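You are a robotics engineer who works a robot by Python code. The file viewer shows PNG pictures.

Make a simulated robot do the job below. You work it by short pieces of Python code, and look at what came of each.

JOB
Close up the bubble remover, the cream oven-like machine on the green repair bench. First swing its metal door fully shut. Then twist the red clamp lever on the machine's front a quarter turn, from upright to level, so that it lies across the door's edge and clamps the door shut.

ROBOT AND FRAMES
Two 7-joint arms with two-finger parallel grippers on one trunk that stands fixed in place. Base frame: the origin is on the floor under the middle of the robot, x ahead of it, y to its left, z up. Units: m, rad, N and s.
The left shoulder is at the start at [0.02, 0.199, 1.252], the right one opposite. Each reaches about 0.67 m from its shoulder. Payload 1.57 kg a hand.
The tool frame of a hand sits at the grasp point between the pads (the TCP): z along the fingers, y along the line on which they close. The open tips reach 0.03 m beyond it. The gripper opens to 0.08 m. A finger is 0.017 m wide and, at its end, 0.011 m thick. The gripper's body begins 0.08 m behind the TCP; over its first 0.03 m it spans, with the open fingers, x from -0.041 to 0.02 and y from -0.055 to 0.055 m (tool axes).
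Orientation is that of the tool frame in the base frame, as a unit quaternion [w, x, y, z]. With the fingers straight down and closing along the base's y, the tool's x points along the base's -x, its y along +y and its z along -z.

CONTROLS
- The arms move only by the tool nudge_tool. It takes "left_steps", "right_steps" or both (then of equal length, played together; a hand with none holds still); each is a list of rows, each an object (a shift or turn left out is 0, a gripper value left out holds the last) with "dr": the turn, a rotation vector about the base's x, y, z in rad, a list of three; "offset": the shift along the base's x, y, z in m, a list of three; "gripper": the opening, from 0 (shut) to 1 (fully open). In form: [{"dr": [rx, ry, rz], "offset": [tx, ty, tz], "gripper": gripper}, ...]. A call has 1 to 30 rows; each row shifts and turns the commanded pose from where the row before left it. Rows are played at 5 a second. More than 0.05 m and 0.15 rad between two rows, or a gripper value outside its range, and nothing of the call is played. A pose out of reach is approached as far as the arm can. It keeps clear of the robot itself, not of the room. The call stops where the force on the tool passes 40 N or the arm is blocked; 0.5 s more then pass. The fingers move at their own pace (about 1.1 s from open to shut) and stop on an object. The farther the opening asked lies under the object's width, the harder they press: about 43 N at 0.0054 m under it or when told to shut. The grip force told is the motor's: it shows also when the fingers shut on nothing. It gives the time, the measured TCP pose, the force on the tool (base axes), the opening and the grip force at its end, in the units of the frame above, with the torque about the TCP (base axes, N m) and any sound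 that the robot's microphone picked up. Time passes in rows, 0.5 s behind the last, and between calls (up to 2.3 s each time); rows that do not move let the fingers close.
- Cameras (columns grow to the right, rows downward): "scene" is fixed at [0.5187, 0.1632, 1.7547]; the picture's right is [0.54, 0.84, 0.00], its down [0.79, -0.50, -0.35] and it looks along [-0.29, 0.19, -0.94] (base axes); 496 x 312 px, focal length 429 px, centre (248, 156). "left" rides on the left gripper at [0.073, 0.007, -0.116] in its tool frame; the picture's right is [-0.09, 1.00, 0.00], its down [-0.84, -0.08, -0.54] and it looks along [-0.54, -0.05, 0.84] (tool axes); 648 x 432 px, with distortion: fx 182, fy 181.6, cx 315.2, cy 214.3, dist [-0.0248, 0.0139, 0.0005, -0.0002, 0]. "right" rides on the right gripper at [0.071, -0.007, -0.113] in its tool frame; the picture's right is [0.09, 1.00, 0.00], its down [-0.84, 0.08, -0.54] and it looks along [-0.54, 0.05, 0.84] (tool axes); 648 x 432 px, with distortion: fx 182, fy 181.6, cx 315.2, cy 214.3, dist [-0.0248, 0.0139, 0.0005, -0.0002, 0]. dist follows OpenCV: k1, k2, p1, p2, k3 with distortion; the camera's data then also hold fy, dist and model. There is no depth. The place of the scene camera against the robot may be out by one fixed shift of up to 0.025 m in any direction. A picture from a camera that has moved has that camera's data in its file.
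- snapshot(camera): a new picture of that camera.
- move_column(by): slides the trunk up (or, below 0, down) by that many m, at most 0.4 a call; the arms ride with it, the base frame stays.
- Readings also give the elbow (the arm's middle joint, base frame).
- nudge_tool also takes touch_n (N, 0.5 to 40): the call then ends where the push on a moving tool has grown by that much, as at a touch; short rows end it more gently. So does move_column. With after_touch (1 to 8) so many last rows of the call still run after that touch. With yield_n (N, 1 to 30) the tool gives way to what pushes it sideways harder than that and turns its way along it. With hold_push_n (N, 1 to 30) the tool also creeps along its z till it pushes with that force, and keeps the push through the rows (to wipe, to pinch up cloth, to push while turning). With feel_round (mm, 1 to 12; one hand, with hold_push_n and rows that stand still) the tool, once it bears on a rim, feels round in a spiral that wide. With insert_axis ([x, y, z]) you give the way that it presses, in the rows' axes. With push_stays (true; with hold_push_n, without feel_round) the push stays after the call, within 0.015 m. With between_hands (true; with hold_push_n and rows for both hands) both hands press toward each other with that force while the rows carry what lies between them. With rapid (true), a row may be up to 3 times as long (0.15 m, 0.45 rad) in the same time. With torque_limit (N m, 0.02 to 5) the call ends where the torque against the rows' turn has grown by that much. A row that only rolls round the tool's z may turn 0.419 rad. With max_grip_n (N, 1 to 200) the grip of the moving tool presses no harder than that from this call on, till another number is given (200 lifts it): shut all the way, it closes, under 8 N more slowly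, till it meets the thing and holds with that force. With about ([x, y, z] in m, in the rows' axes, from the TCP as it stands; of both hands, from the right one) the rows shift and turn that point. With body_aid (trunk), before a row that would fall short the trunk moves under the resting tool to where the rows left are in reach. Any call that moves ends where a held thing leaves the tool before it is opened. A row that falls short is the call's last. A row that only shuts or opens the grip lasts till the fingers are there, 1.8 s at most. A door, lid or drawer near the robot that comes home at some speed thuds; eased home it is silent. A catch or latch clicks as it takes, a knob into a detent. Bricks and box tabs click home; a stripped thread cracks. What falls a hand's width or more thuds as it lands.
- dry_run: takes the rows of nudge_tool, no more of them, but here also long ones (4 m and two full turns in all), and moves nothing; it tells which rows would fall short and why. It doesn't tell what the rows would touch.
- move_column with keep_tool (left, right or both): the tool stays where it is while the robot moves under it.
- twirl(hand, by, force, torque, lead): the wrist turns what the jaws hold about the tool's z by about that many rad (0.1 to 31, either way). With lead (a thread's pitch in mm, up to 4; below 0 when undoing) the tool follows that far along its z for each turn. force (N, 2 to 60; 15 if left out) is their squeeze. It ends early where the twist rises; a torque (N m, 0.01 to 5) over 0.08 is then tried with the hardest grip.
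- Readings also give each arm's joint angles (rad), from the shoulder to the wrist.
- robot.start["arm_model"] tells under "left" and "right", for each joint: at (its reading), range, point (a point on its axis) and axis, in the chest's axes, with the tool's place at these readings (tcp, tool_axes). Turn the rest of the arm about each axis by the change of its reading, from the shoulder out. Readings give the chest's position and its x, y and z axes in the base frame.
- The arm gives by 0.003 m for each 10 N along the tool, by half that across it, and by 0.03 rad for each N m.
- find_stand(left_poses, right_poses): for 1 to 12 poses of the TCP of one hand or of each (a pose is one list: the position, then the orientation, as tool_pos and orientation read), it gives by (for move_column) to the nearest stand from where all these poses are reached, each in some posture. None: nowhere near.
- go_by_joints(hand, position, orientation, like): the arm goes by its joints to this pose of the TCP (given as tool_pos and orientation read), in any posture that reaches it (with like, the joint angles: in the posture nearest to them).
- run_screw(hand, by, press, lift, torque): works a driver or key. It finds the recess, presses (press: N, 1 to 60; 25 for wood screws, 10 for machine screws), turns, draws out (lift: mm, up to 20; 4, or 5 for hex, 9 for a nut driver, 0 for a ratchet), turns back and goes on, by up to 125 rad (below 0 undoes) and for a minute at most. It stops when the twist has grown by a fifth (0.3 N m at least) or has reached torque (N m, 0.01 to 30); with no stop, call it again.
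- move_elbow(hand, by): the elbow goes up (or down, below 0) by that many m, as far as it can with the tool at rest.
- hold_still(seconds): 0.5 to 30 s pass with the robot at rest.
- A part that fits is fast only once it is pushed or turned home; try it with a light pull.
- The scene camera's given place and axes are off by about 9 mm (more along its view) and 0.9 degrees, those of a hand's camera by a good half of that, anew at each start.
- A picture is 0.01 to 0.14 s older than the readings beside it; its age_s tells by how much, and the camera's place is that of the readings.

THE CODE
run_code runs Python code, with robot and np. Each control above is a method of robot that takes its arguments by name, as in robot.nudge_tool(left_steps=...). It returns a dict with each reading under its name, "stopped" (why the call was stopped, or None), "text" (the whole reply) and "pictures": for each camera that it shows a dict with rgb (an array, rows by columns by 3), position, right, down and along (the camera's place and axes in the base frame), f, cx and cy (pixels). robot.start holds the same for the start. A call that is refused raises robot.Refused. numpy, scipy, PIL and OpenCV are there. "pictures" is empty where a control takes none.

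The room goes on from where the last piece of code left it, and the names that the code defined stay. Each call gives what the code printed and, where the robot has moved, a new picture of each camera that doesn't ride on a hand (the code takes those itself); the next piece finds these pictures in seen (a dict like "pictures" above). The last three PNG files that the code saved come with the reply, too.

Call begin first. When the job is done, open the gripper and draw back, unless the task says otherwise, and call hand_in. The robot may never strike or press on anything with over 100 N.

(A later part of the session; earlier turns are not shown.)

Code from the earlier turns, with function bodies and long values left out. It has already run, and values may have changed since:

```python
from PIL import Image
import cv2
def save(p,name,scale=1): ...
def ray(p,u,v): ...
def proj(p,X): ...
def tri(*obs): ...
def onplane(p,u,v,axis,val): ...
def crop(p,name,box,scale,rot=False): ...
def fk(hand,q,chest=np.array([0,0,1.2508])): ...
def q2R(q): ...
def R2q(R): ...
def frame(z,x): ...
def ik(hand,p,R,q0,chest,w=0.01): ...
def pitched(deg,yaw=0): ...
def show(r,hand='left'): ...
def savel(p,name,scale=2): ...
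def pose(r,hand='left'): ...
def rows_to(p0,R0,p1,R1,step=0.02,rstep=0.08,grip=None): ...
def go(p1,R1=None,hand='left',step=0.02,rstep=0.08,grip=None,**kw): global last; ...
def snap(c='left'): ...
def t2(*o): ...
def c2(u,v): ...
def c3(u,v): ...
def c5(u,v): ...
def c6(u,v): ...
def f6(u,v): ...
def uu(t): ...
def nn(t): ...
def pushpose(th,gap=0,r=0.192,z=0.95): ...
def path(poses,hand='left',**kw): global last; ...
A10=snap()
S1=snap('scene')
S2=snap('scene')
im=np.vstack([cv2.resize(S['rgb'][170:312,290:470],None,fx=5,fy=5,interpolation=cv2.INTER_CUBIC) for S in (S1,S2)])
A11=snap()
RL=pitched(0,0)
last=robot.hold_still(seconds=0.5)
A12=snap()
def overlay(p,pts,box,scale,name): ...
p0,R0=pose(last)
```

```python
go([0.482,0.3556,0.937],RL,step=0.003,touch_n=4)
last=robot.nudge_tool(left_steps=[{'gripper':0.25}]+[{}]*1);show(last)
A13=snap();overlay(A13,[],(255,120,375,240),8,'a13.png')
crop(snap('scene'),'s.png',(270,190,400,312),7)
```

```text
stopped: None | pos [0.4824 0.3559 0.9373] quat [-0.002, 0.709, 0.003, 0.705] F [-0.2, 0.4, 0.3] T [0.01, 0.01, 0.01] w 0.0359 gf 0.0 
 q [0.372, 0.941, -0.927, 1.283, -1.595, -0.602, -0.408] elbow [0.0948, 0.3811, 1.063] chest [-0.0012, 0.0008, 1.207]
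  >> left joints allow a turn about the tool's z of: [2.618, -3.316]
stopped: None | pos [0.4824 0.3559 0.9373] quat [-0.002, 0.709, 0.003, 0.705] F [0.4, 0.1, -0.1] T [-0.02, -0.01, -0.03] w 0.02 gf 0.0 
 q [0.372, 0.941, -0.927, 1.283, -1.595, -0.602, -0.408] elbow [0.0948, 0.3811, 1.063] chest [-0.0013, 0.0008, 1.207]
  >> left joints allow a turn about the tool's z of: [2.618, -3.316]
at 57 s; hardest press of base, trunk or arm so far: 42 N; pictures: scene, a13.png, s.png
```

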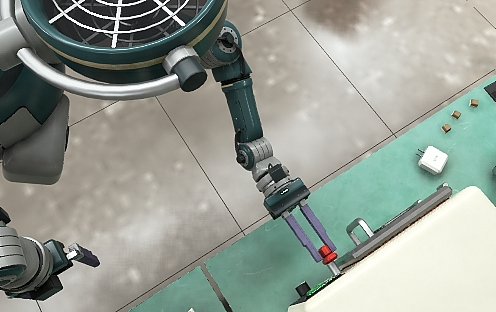

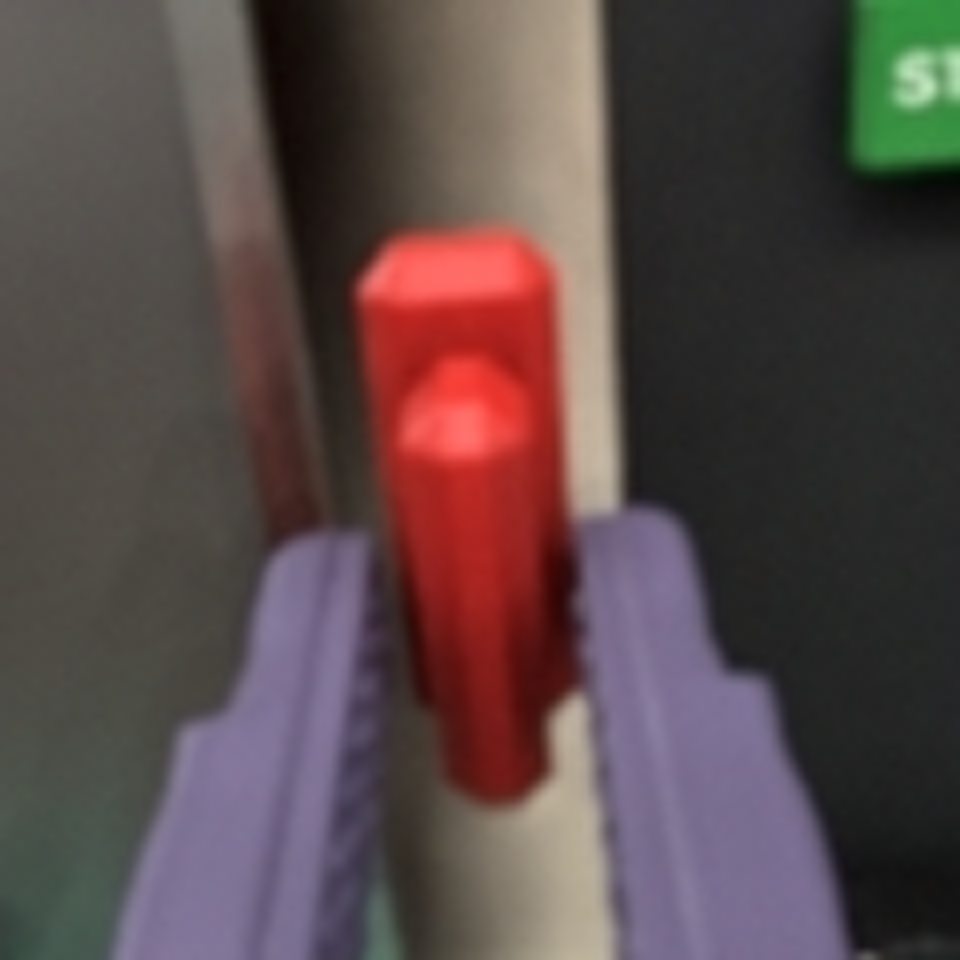

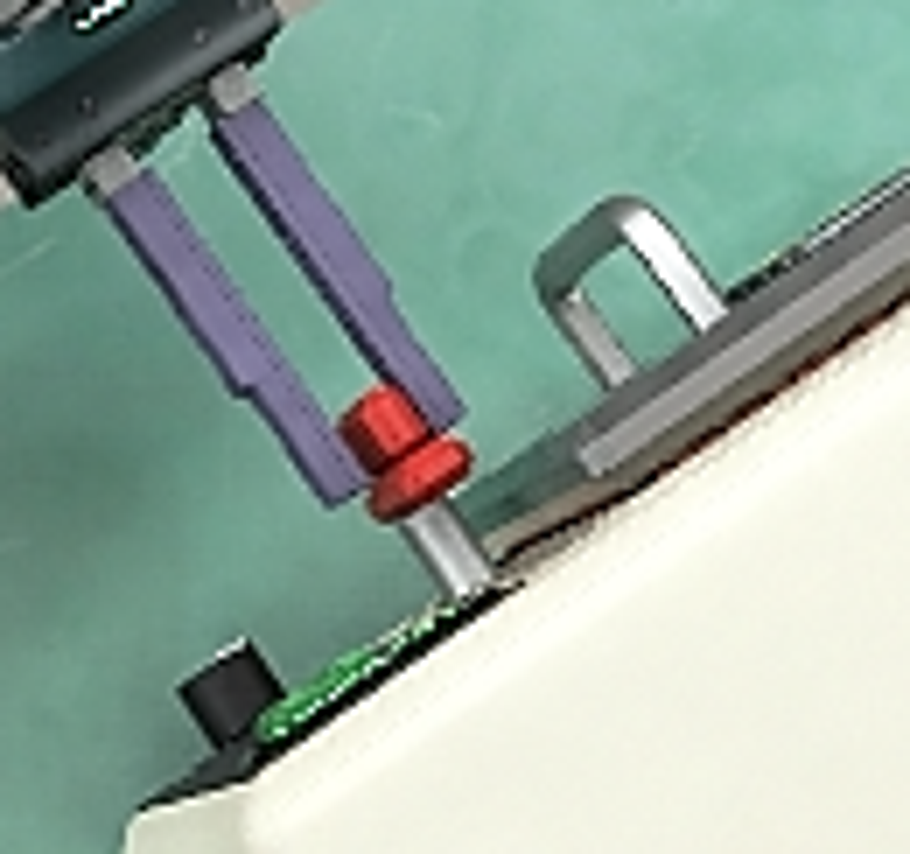

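```python
last=robot.nudge_tool(left_steps=[{'offset':[0.0015,0,0]},{'gripper':0.0},{},{},{}]);show(last)
PIV=np.array([0.50,last['left_tool_pos'][1],0.932])
def ang(r):
    R=pose(r)[1];return np.degrees(np.arctan2(R[1,0],R[2,0]))
def turn(deg,n,**kw):
    global last
    p0,R0=pose(last);ab=PIV-p0;ab[0]=0
    rows=[{'dr':[-np.radians(deg)/n,0,0]} for _ in range(n)]+[{},{},{}]
    last=robot.nudge_tool(left_steps=rows,about=ab.tolist(),**kw);show(last);print('angle',ang(last))
turn(20,8,torque_limit=0.6)
A14=snap();savel(A14,'a14.png')
```

```text
stopped: None | pos [0.4824 0.3554 0.937 ] quat [0.0, 0.709, 0.002, 0.705] F [-2.5, -1.8, 1.7] T [0.0, 0.1, 0.11] w 0.0117 gf 43.5 
 q [0.375, 0.939, -0.93, 1.278, -1.604, -0.604, -0.4] elbow [0.0926, 0.3785, 1.0659] chest [-0.0016, 0.0007, 1.207]
  >> left joints allow a turn about the tool's z of: [2.618, -3.316]
stopped: None | pos [0.4834 0.3584 0.9371] quat [0.123, 0.698, 0.121, 0.695] F [-1.6, -2.0, 0.5] T [0.0, 0.26, 0.24] w 0.0117 gf 42.5 
 q [0.38, 0.942, -0.939, 1.264, -1.623, -0.606, -0.024] elbow [0.0915, 0.3806, 1.0651] chest [-0.0014, 0.0006, 1.207]
  >> left joints allow a turn about the tool's z of: [2.967, -2.967]
angle 19.8701749459899
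at 61 s; hardest press of base, trunk or arm so far: 42 N; pictures: scene, a14.png
```

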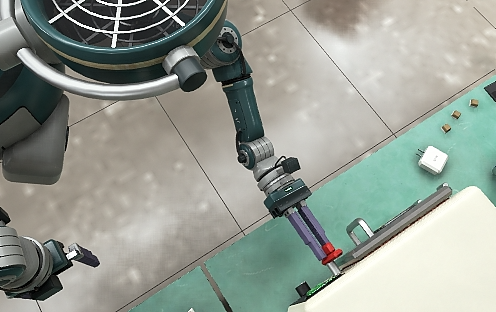

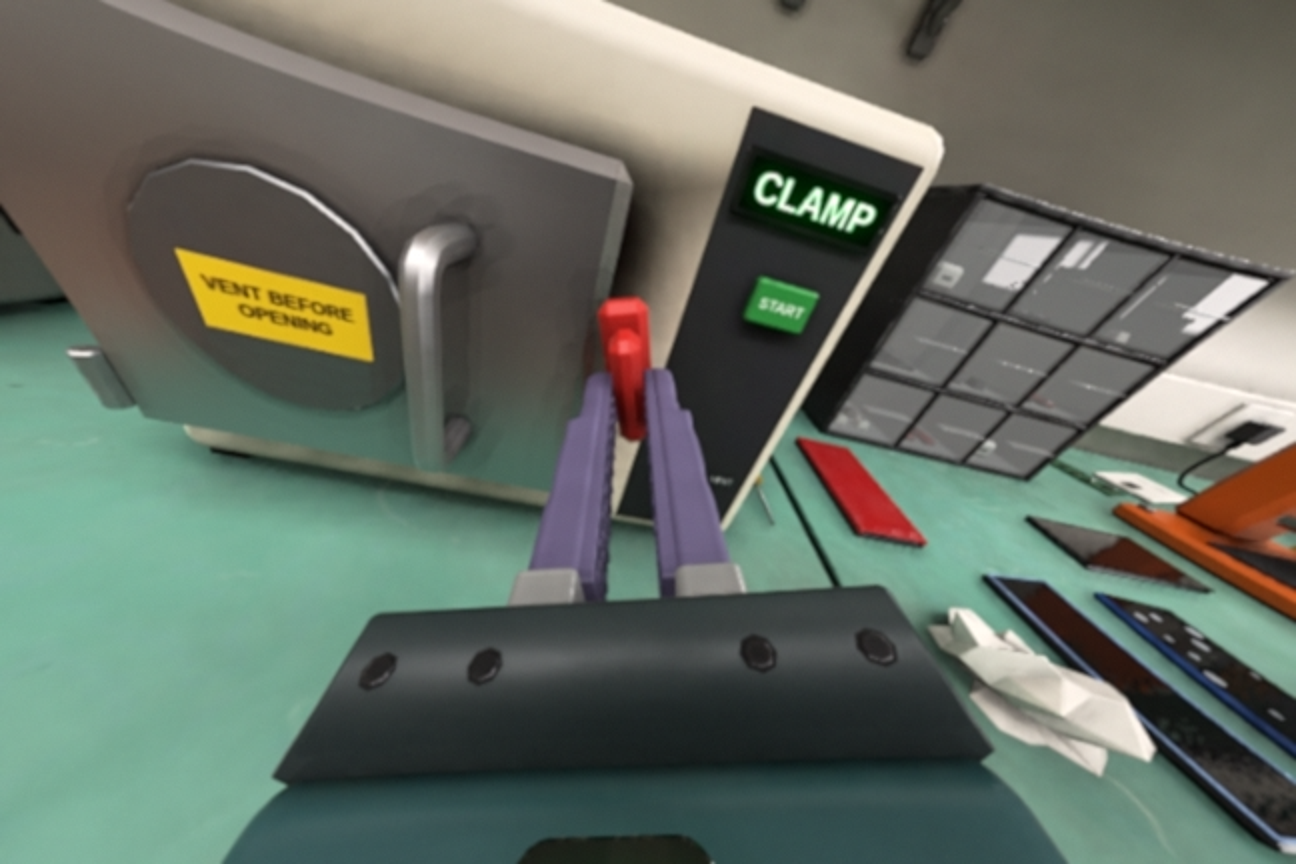

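```python
turn(35,14,torque_limit=0.6)
A15=snap();savel(A15,'a15.png')
crop(snap('scene'),'s.png',(270,190,400,312),7)
```

```text
stopped: None | pos [0.4837 0.3607 0.9338] quat [0.328, 0.628, 0.328, 0.624] F [-1.5, 2.4, -0.3] T [-0.02, -0.15, -0.37] w 0.0117 gf 43.4 
 q [0.393, 0.939, -0.96, 1.237, -1.648, -0.614, 0.628] elbow [0.0956, 0.3764, 1.0673] chest [-0.0016, 0.001, 1.207]
  >> left joints allow a turn about the tool's z of: [3.665, -2.269]
angle 55.30600731281055
at 65 s; hardest press of base, trunk or arm so far: 42 N; pictures: scene, a15.png, s.png
```

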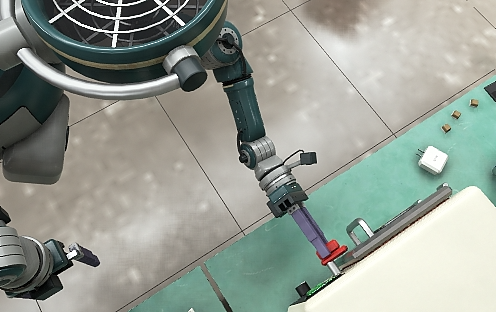

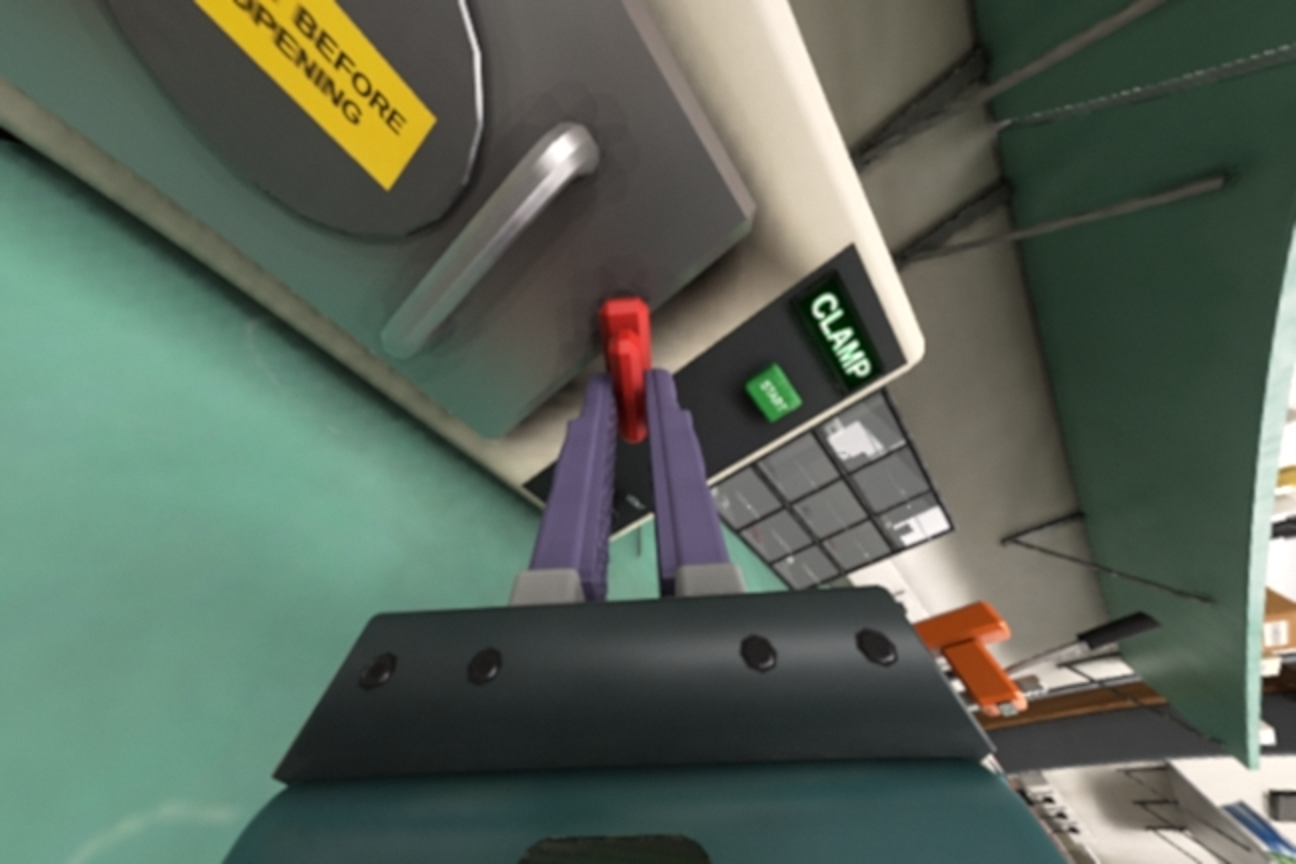

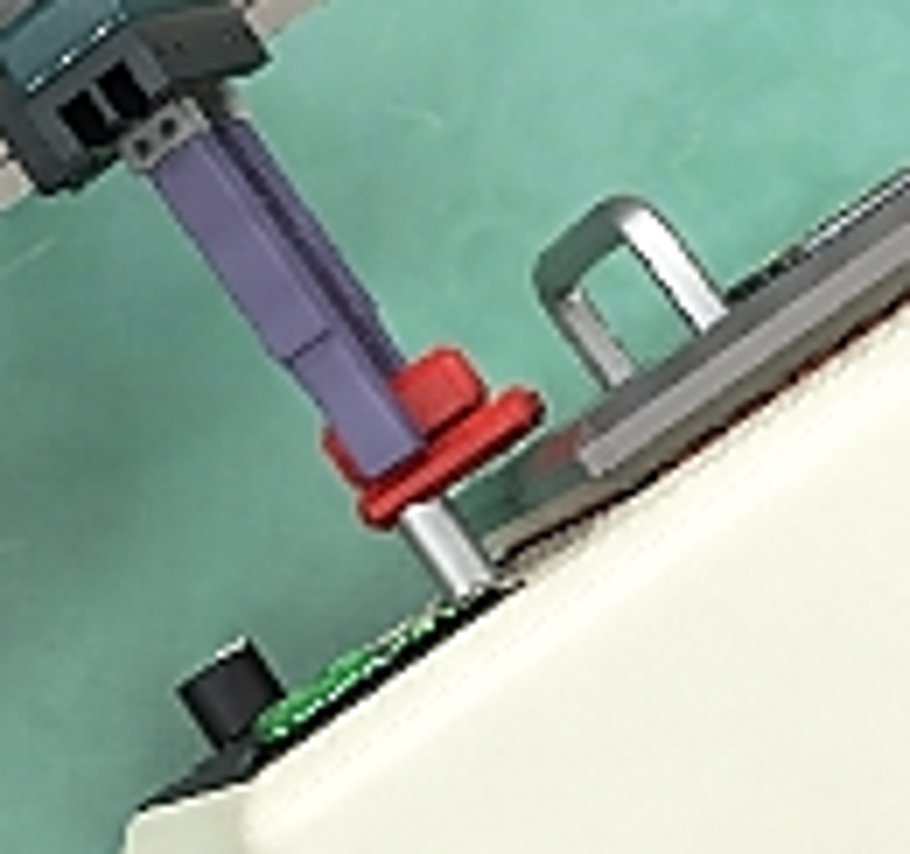

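```python
turn(83-ang(last),12,torque_limit=0.6)
if last['stopped'] is None:
    turn(90.5-ang(last),10,torque_limit=0.4)
A16=snap();savel(A16,'a16.png')
crop(snap('scene'),'s.png',(270,190,400,312),7)
```

```text
stopped: None | pos [0.4825 0.3612 0.9311] quat [0.467, 0.533, 0.466, 0.53] F [-1.3, 4.9, 0.7] T [-0.01, -0.16, -0.22] w 0.0117 gf 42.8 
 q [0.403, 0.93, -0.979, 1.211, -1.663, -0.628, 1.131] elbow [0.0976, 0.3793, 1.0657] chest [-0.0017, 0.0013, 1.207]
  >> left joints allow a turn about the tool's z of: [4.189, -1.745]
angle 82.54735312831608
stopped: None | pos [0.483  0.3631 0.9302] quat [0.501, 0.5, 0.499, 0.5] F [-1.6, 3.7, -0.9] T [0.33, 0.04, 0.15] w 0.0118 gf 42.7 
 q [0.407, 0.927, -0.984, 1.204, -1.667, -0.634, 1.267] elbow [0.0977, 0.3761, 1.065] chest [-0.0017, 0.0013, 1.207]
  >> left joints allow a turn about the tool's z of: [4.887, -1.745]
angle 89.99988540844099
at 71 s; hardest press of base, trunk or arm so far: 42 N; pictures: scene, a16.png, s.png
```

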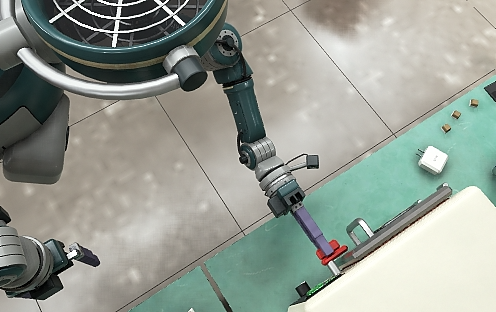

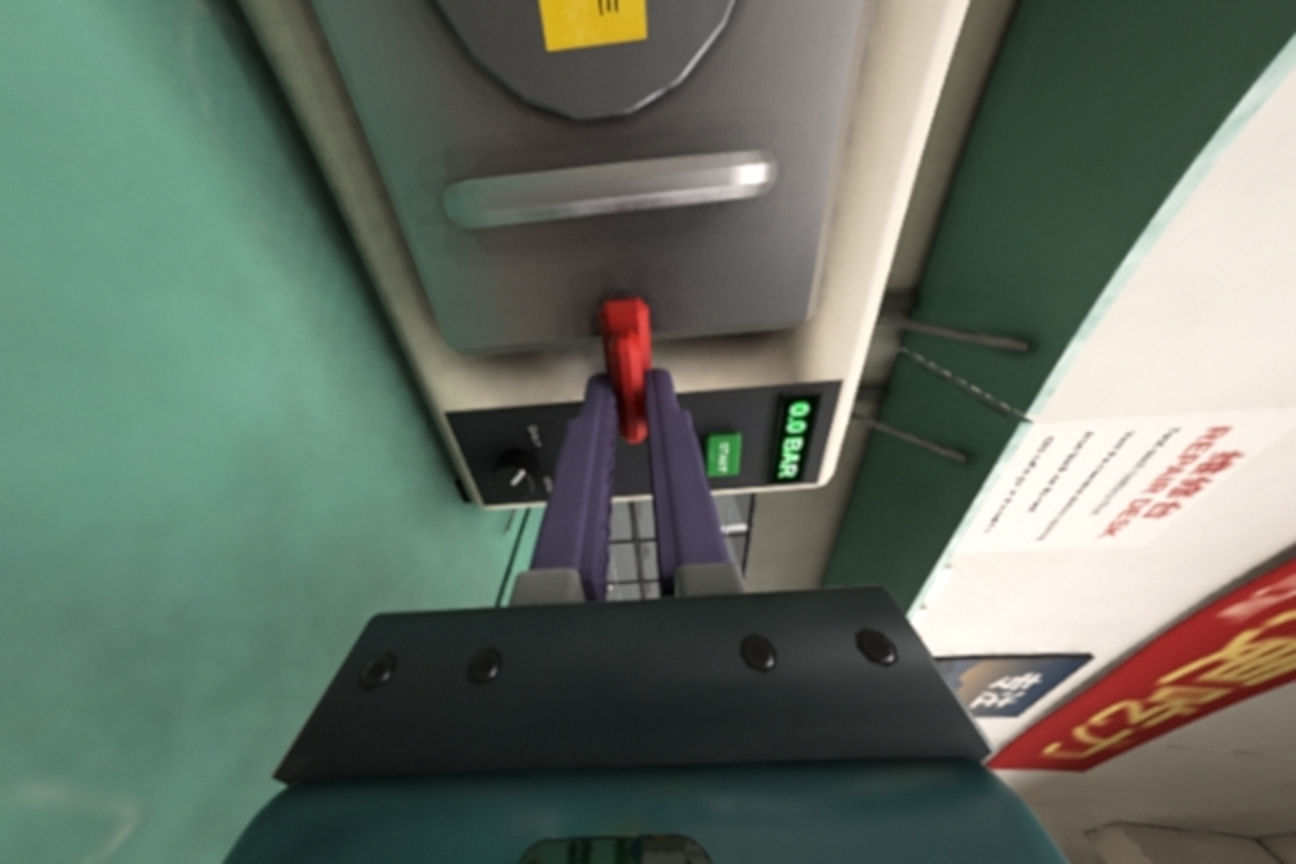

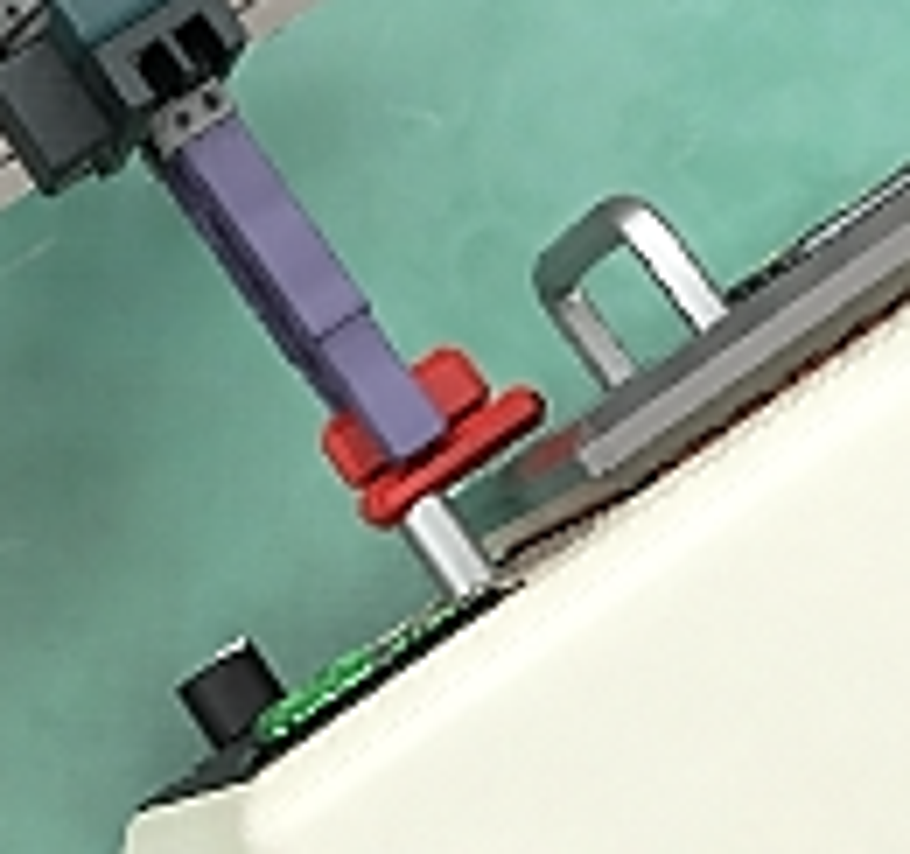

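```python
last=robot.nudge_tool(left_steps=[{'gripper':0.5},{},{},{}]);show(last)
p0,R0=pose(last)
go(p0+[-0.07,0,0],step=0.007,touch_n=8)
go([0.39,0.37,0.94],pitched(0,0),rstep=0.12,grip=1.0)
last=robot.hold_still(seconds=3);show(last)
A17=snap();savel(A17,'a17.png')
u,v=proj(A17,[0.51,0.37,0.932]);box=(int(u)-45,int(v)-45,int(u)+45,int(v)+45)
overlay(A17,[[0.496,0.3555+d,0.931] for d in (-0.0095,0.01,0.0295)]+[[0.514,0.3555+0.039,0.931]],box,10,'a17c.png')
crop(snap('scene'),'s.png',(270,150,496,312),5)
```

```text
stopped: None | pos [0.4834 0.3616 0.9303] quat [0.501, 0.5, 0.499, 0.5] F [-0.2, 0.6, -0.2] T [0.01, 0.01, -0.04] w 0.0395 gf 0.0 
 q [0.407, 0.927, -0.984, 1.203, -1.667, -0.632, 1.267] elbow [0.0977, 0.3761, 1.065] chest [-0.0013, 0.0008, 1.207]
  >> left joints allow a turn about the tool's z of: [4.887, -1.745]
stopped: None | pos [0.4141 0.3593 0.9309] quat [0.504, 0.497, 0.503, 0.496] F [-0.1, 0.1, -0.4] T [-0.01, 0.01, 0.01] w 0.0395 gf 0.0 
 q [0.138, 1.121, -0.942, 1.529, -1.531, -0.817, 1.141] elbow [0.0534, 0.4051, 1.0853] chest [-0.0013, 0.0008, 1.207]
  >> left joints allow a turn about the tool's z of: [4.014, -1.745]
stopped: None | pos [0.3903 0.3721 0.9389] quat [-0.001, 0.707, 0.0, 0.707] F [0.1, 0.2, -0.2] T [0.0, 0.03, 0.05] w 0.0798 gf 0.1 
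 q [0.051, 1.222, -0.941, 1.614, -1.511, -0.895, -0.421] elbow [0.0416, 0.416, 1.1051] chest [-0.0013, 0.0008, 1.207]
  >> left joints allow a turn about the tool's z of: [2.443, -3.316]
stopped: None | pos [0.3902 0.3719 0.9394] quat [0.0, 0.707, 0.001, 0.707] F [-0.3, 0.1, -0.5] T [0.03, 0.03, -0.02] w 0.0798 gf 0.1 
 q [0.051, 1.223, -0.941, 1.618, -1.51, -0.895, -0.421] elbow [0.0416, 0.416, 1.1051] chest [-0.0013, 0.0008, 1.207]
at 82 s; hardest press of base, trunk or arm so far: 42 N; pictures: scene, a17.png, a17c.png, s.png
```

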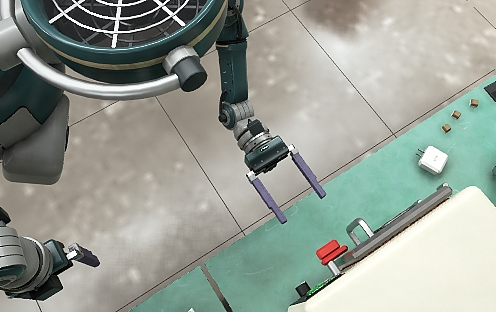

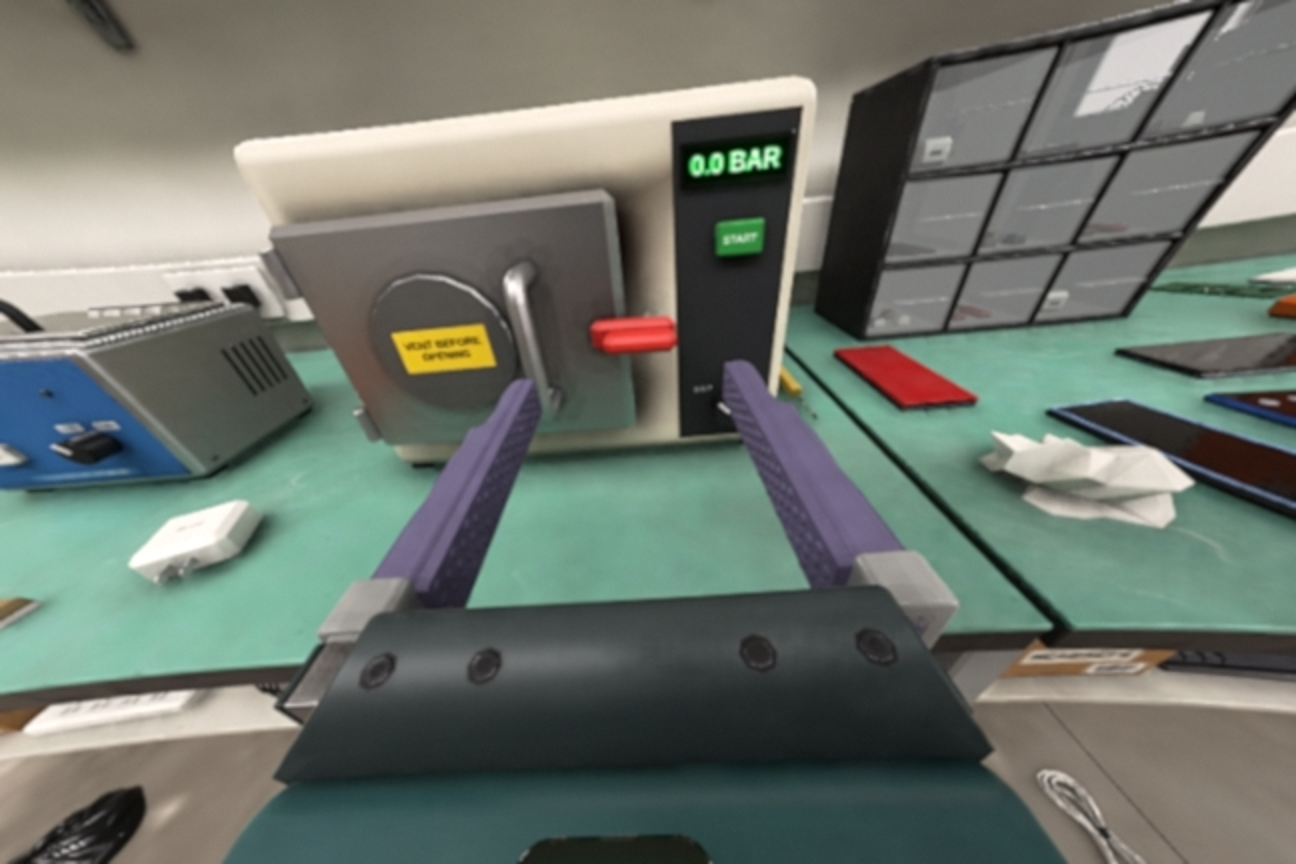

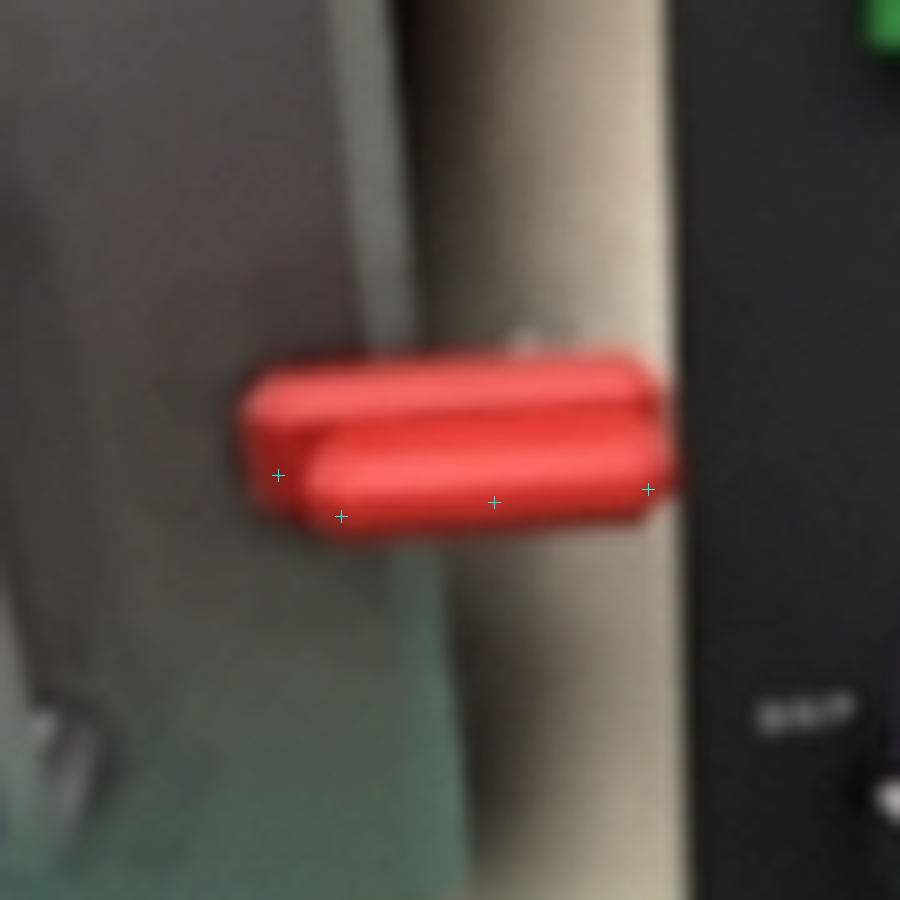

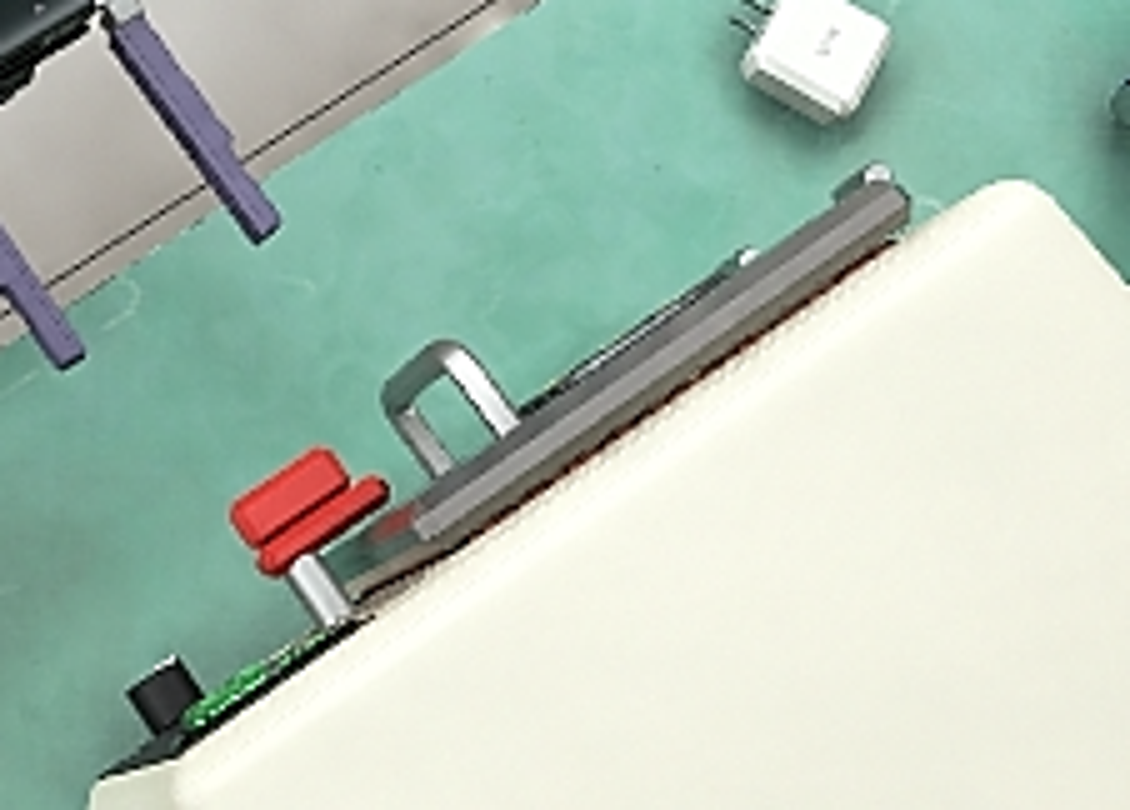

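```python
go([0.34,0.39,0.96],pitched(5,0),step=0.012)
last=robot.hold_still(seconds=2);show(last)
savel(snap(),'final.png')
```

```text
stopped: None | pos [0.3409 0.3892 0.9602] quat [-0.003, 0.737, 0.001, 0.676] F [0.5, 0.7, 0.1] T [0.0, 0.0, 0.01] w 0.0798 gf 0.0 
 q [-0.117, 1.517, -0.979, 1.862, -1.391, -1.037, -0.4] elbow [0.0306, 0.4375, 1.171] chest [-0.0013, 0.0009, 1.207]
  >> left joints allow a turn about the tool's z of: [2.618, -3.316]
stopped: None | pos [0.3411 0.3889 0.9599] quat [-0.002, 0.736, 0.0, 0.677] F [0.2, 0.2, 0.0] T [-0.01, -0.01, 0.02] w 0.0798 gf 0.1 
 q [-0.115, 1.513, -0.979, 1.861, -1.393, -1.037, -0.4] elbow [0.0293, 0.4345, 1.1684] chest [-0.0013, 0.0008, 1.207]
at 86 s; hardest press of base, trunk or arm so far: 42 N; pictures: scene, final.png
```

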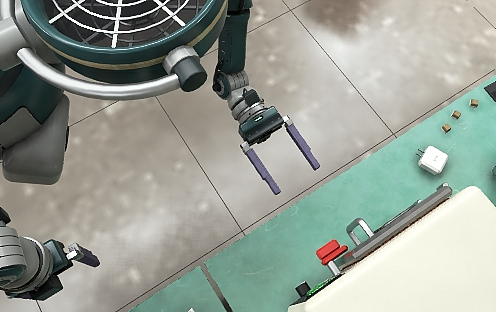

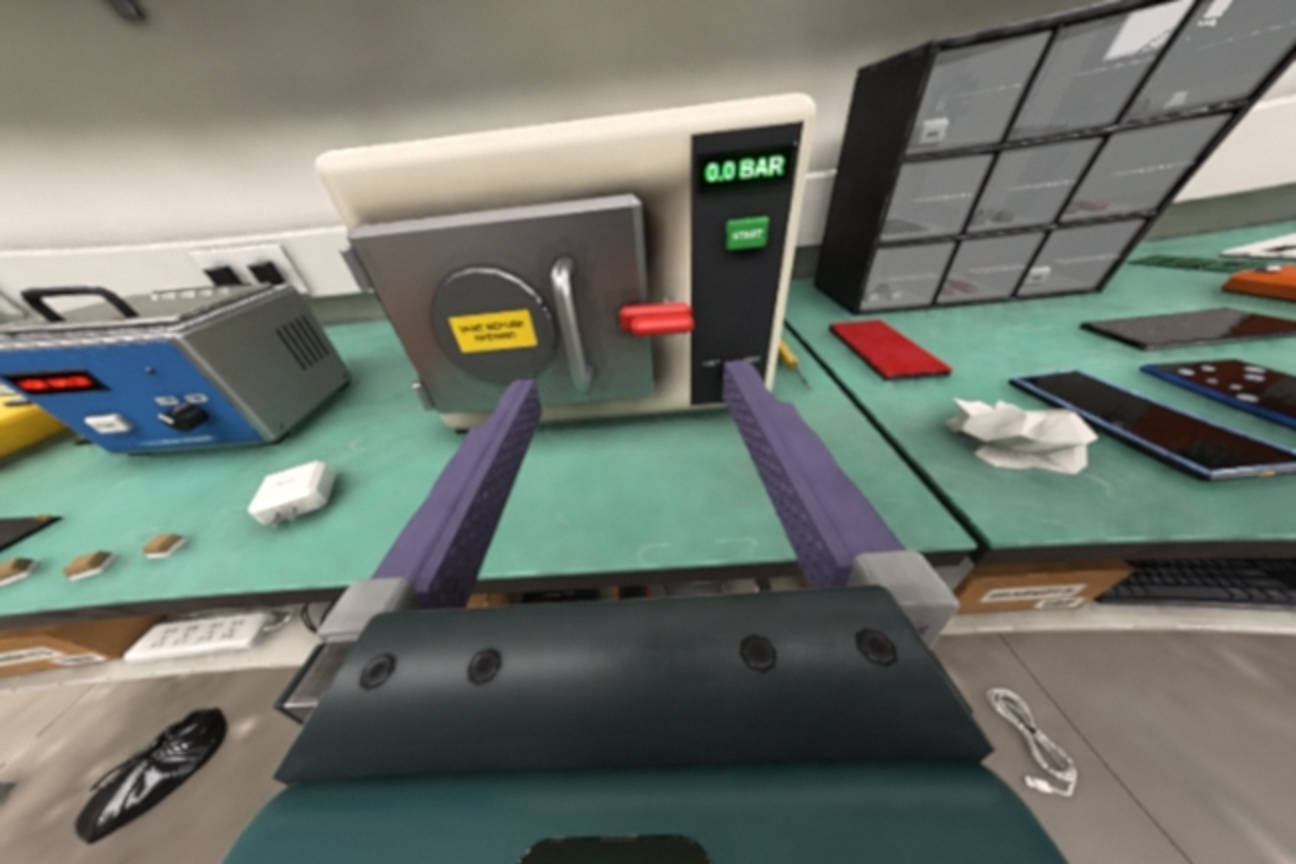

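Request:
hand_in()

```text
Handed in.
```

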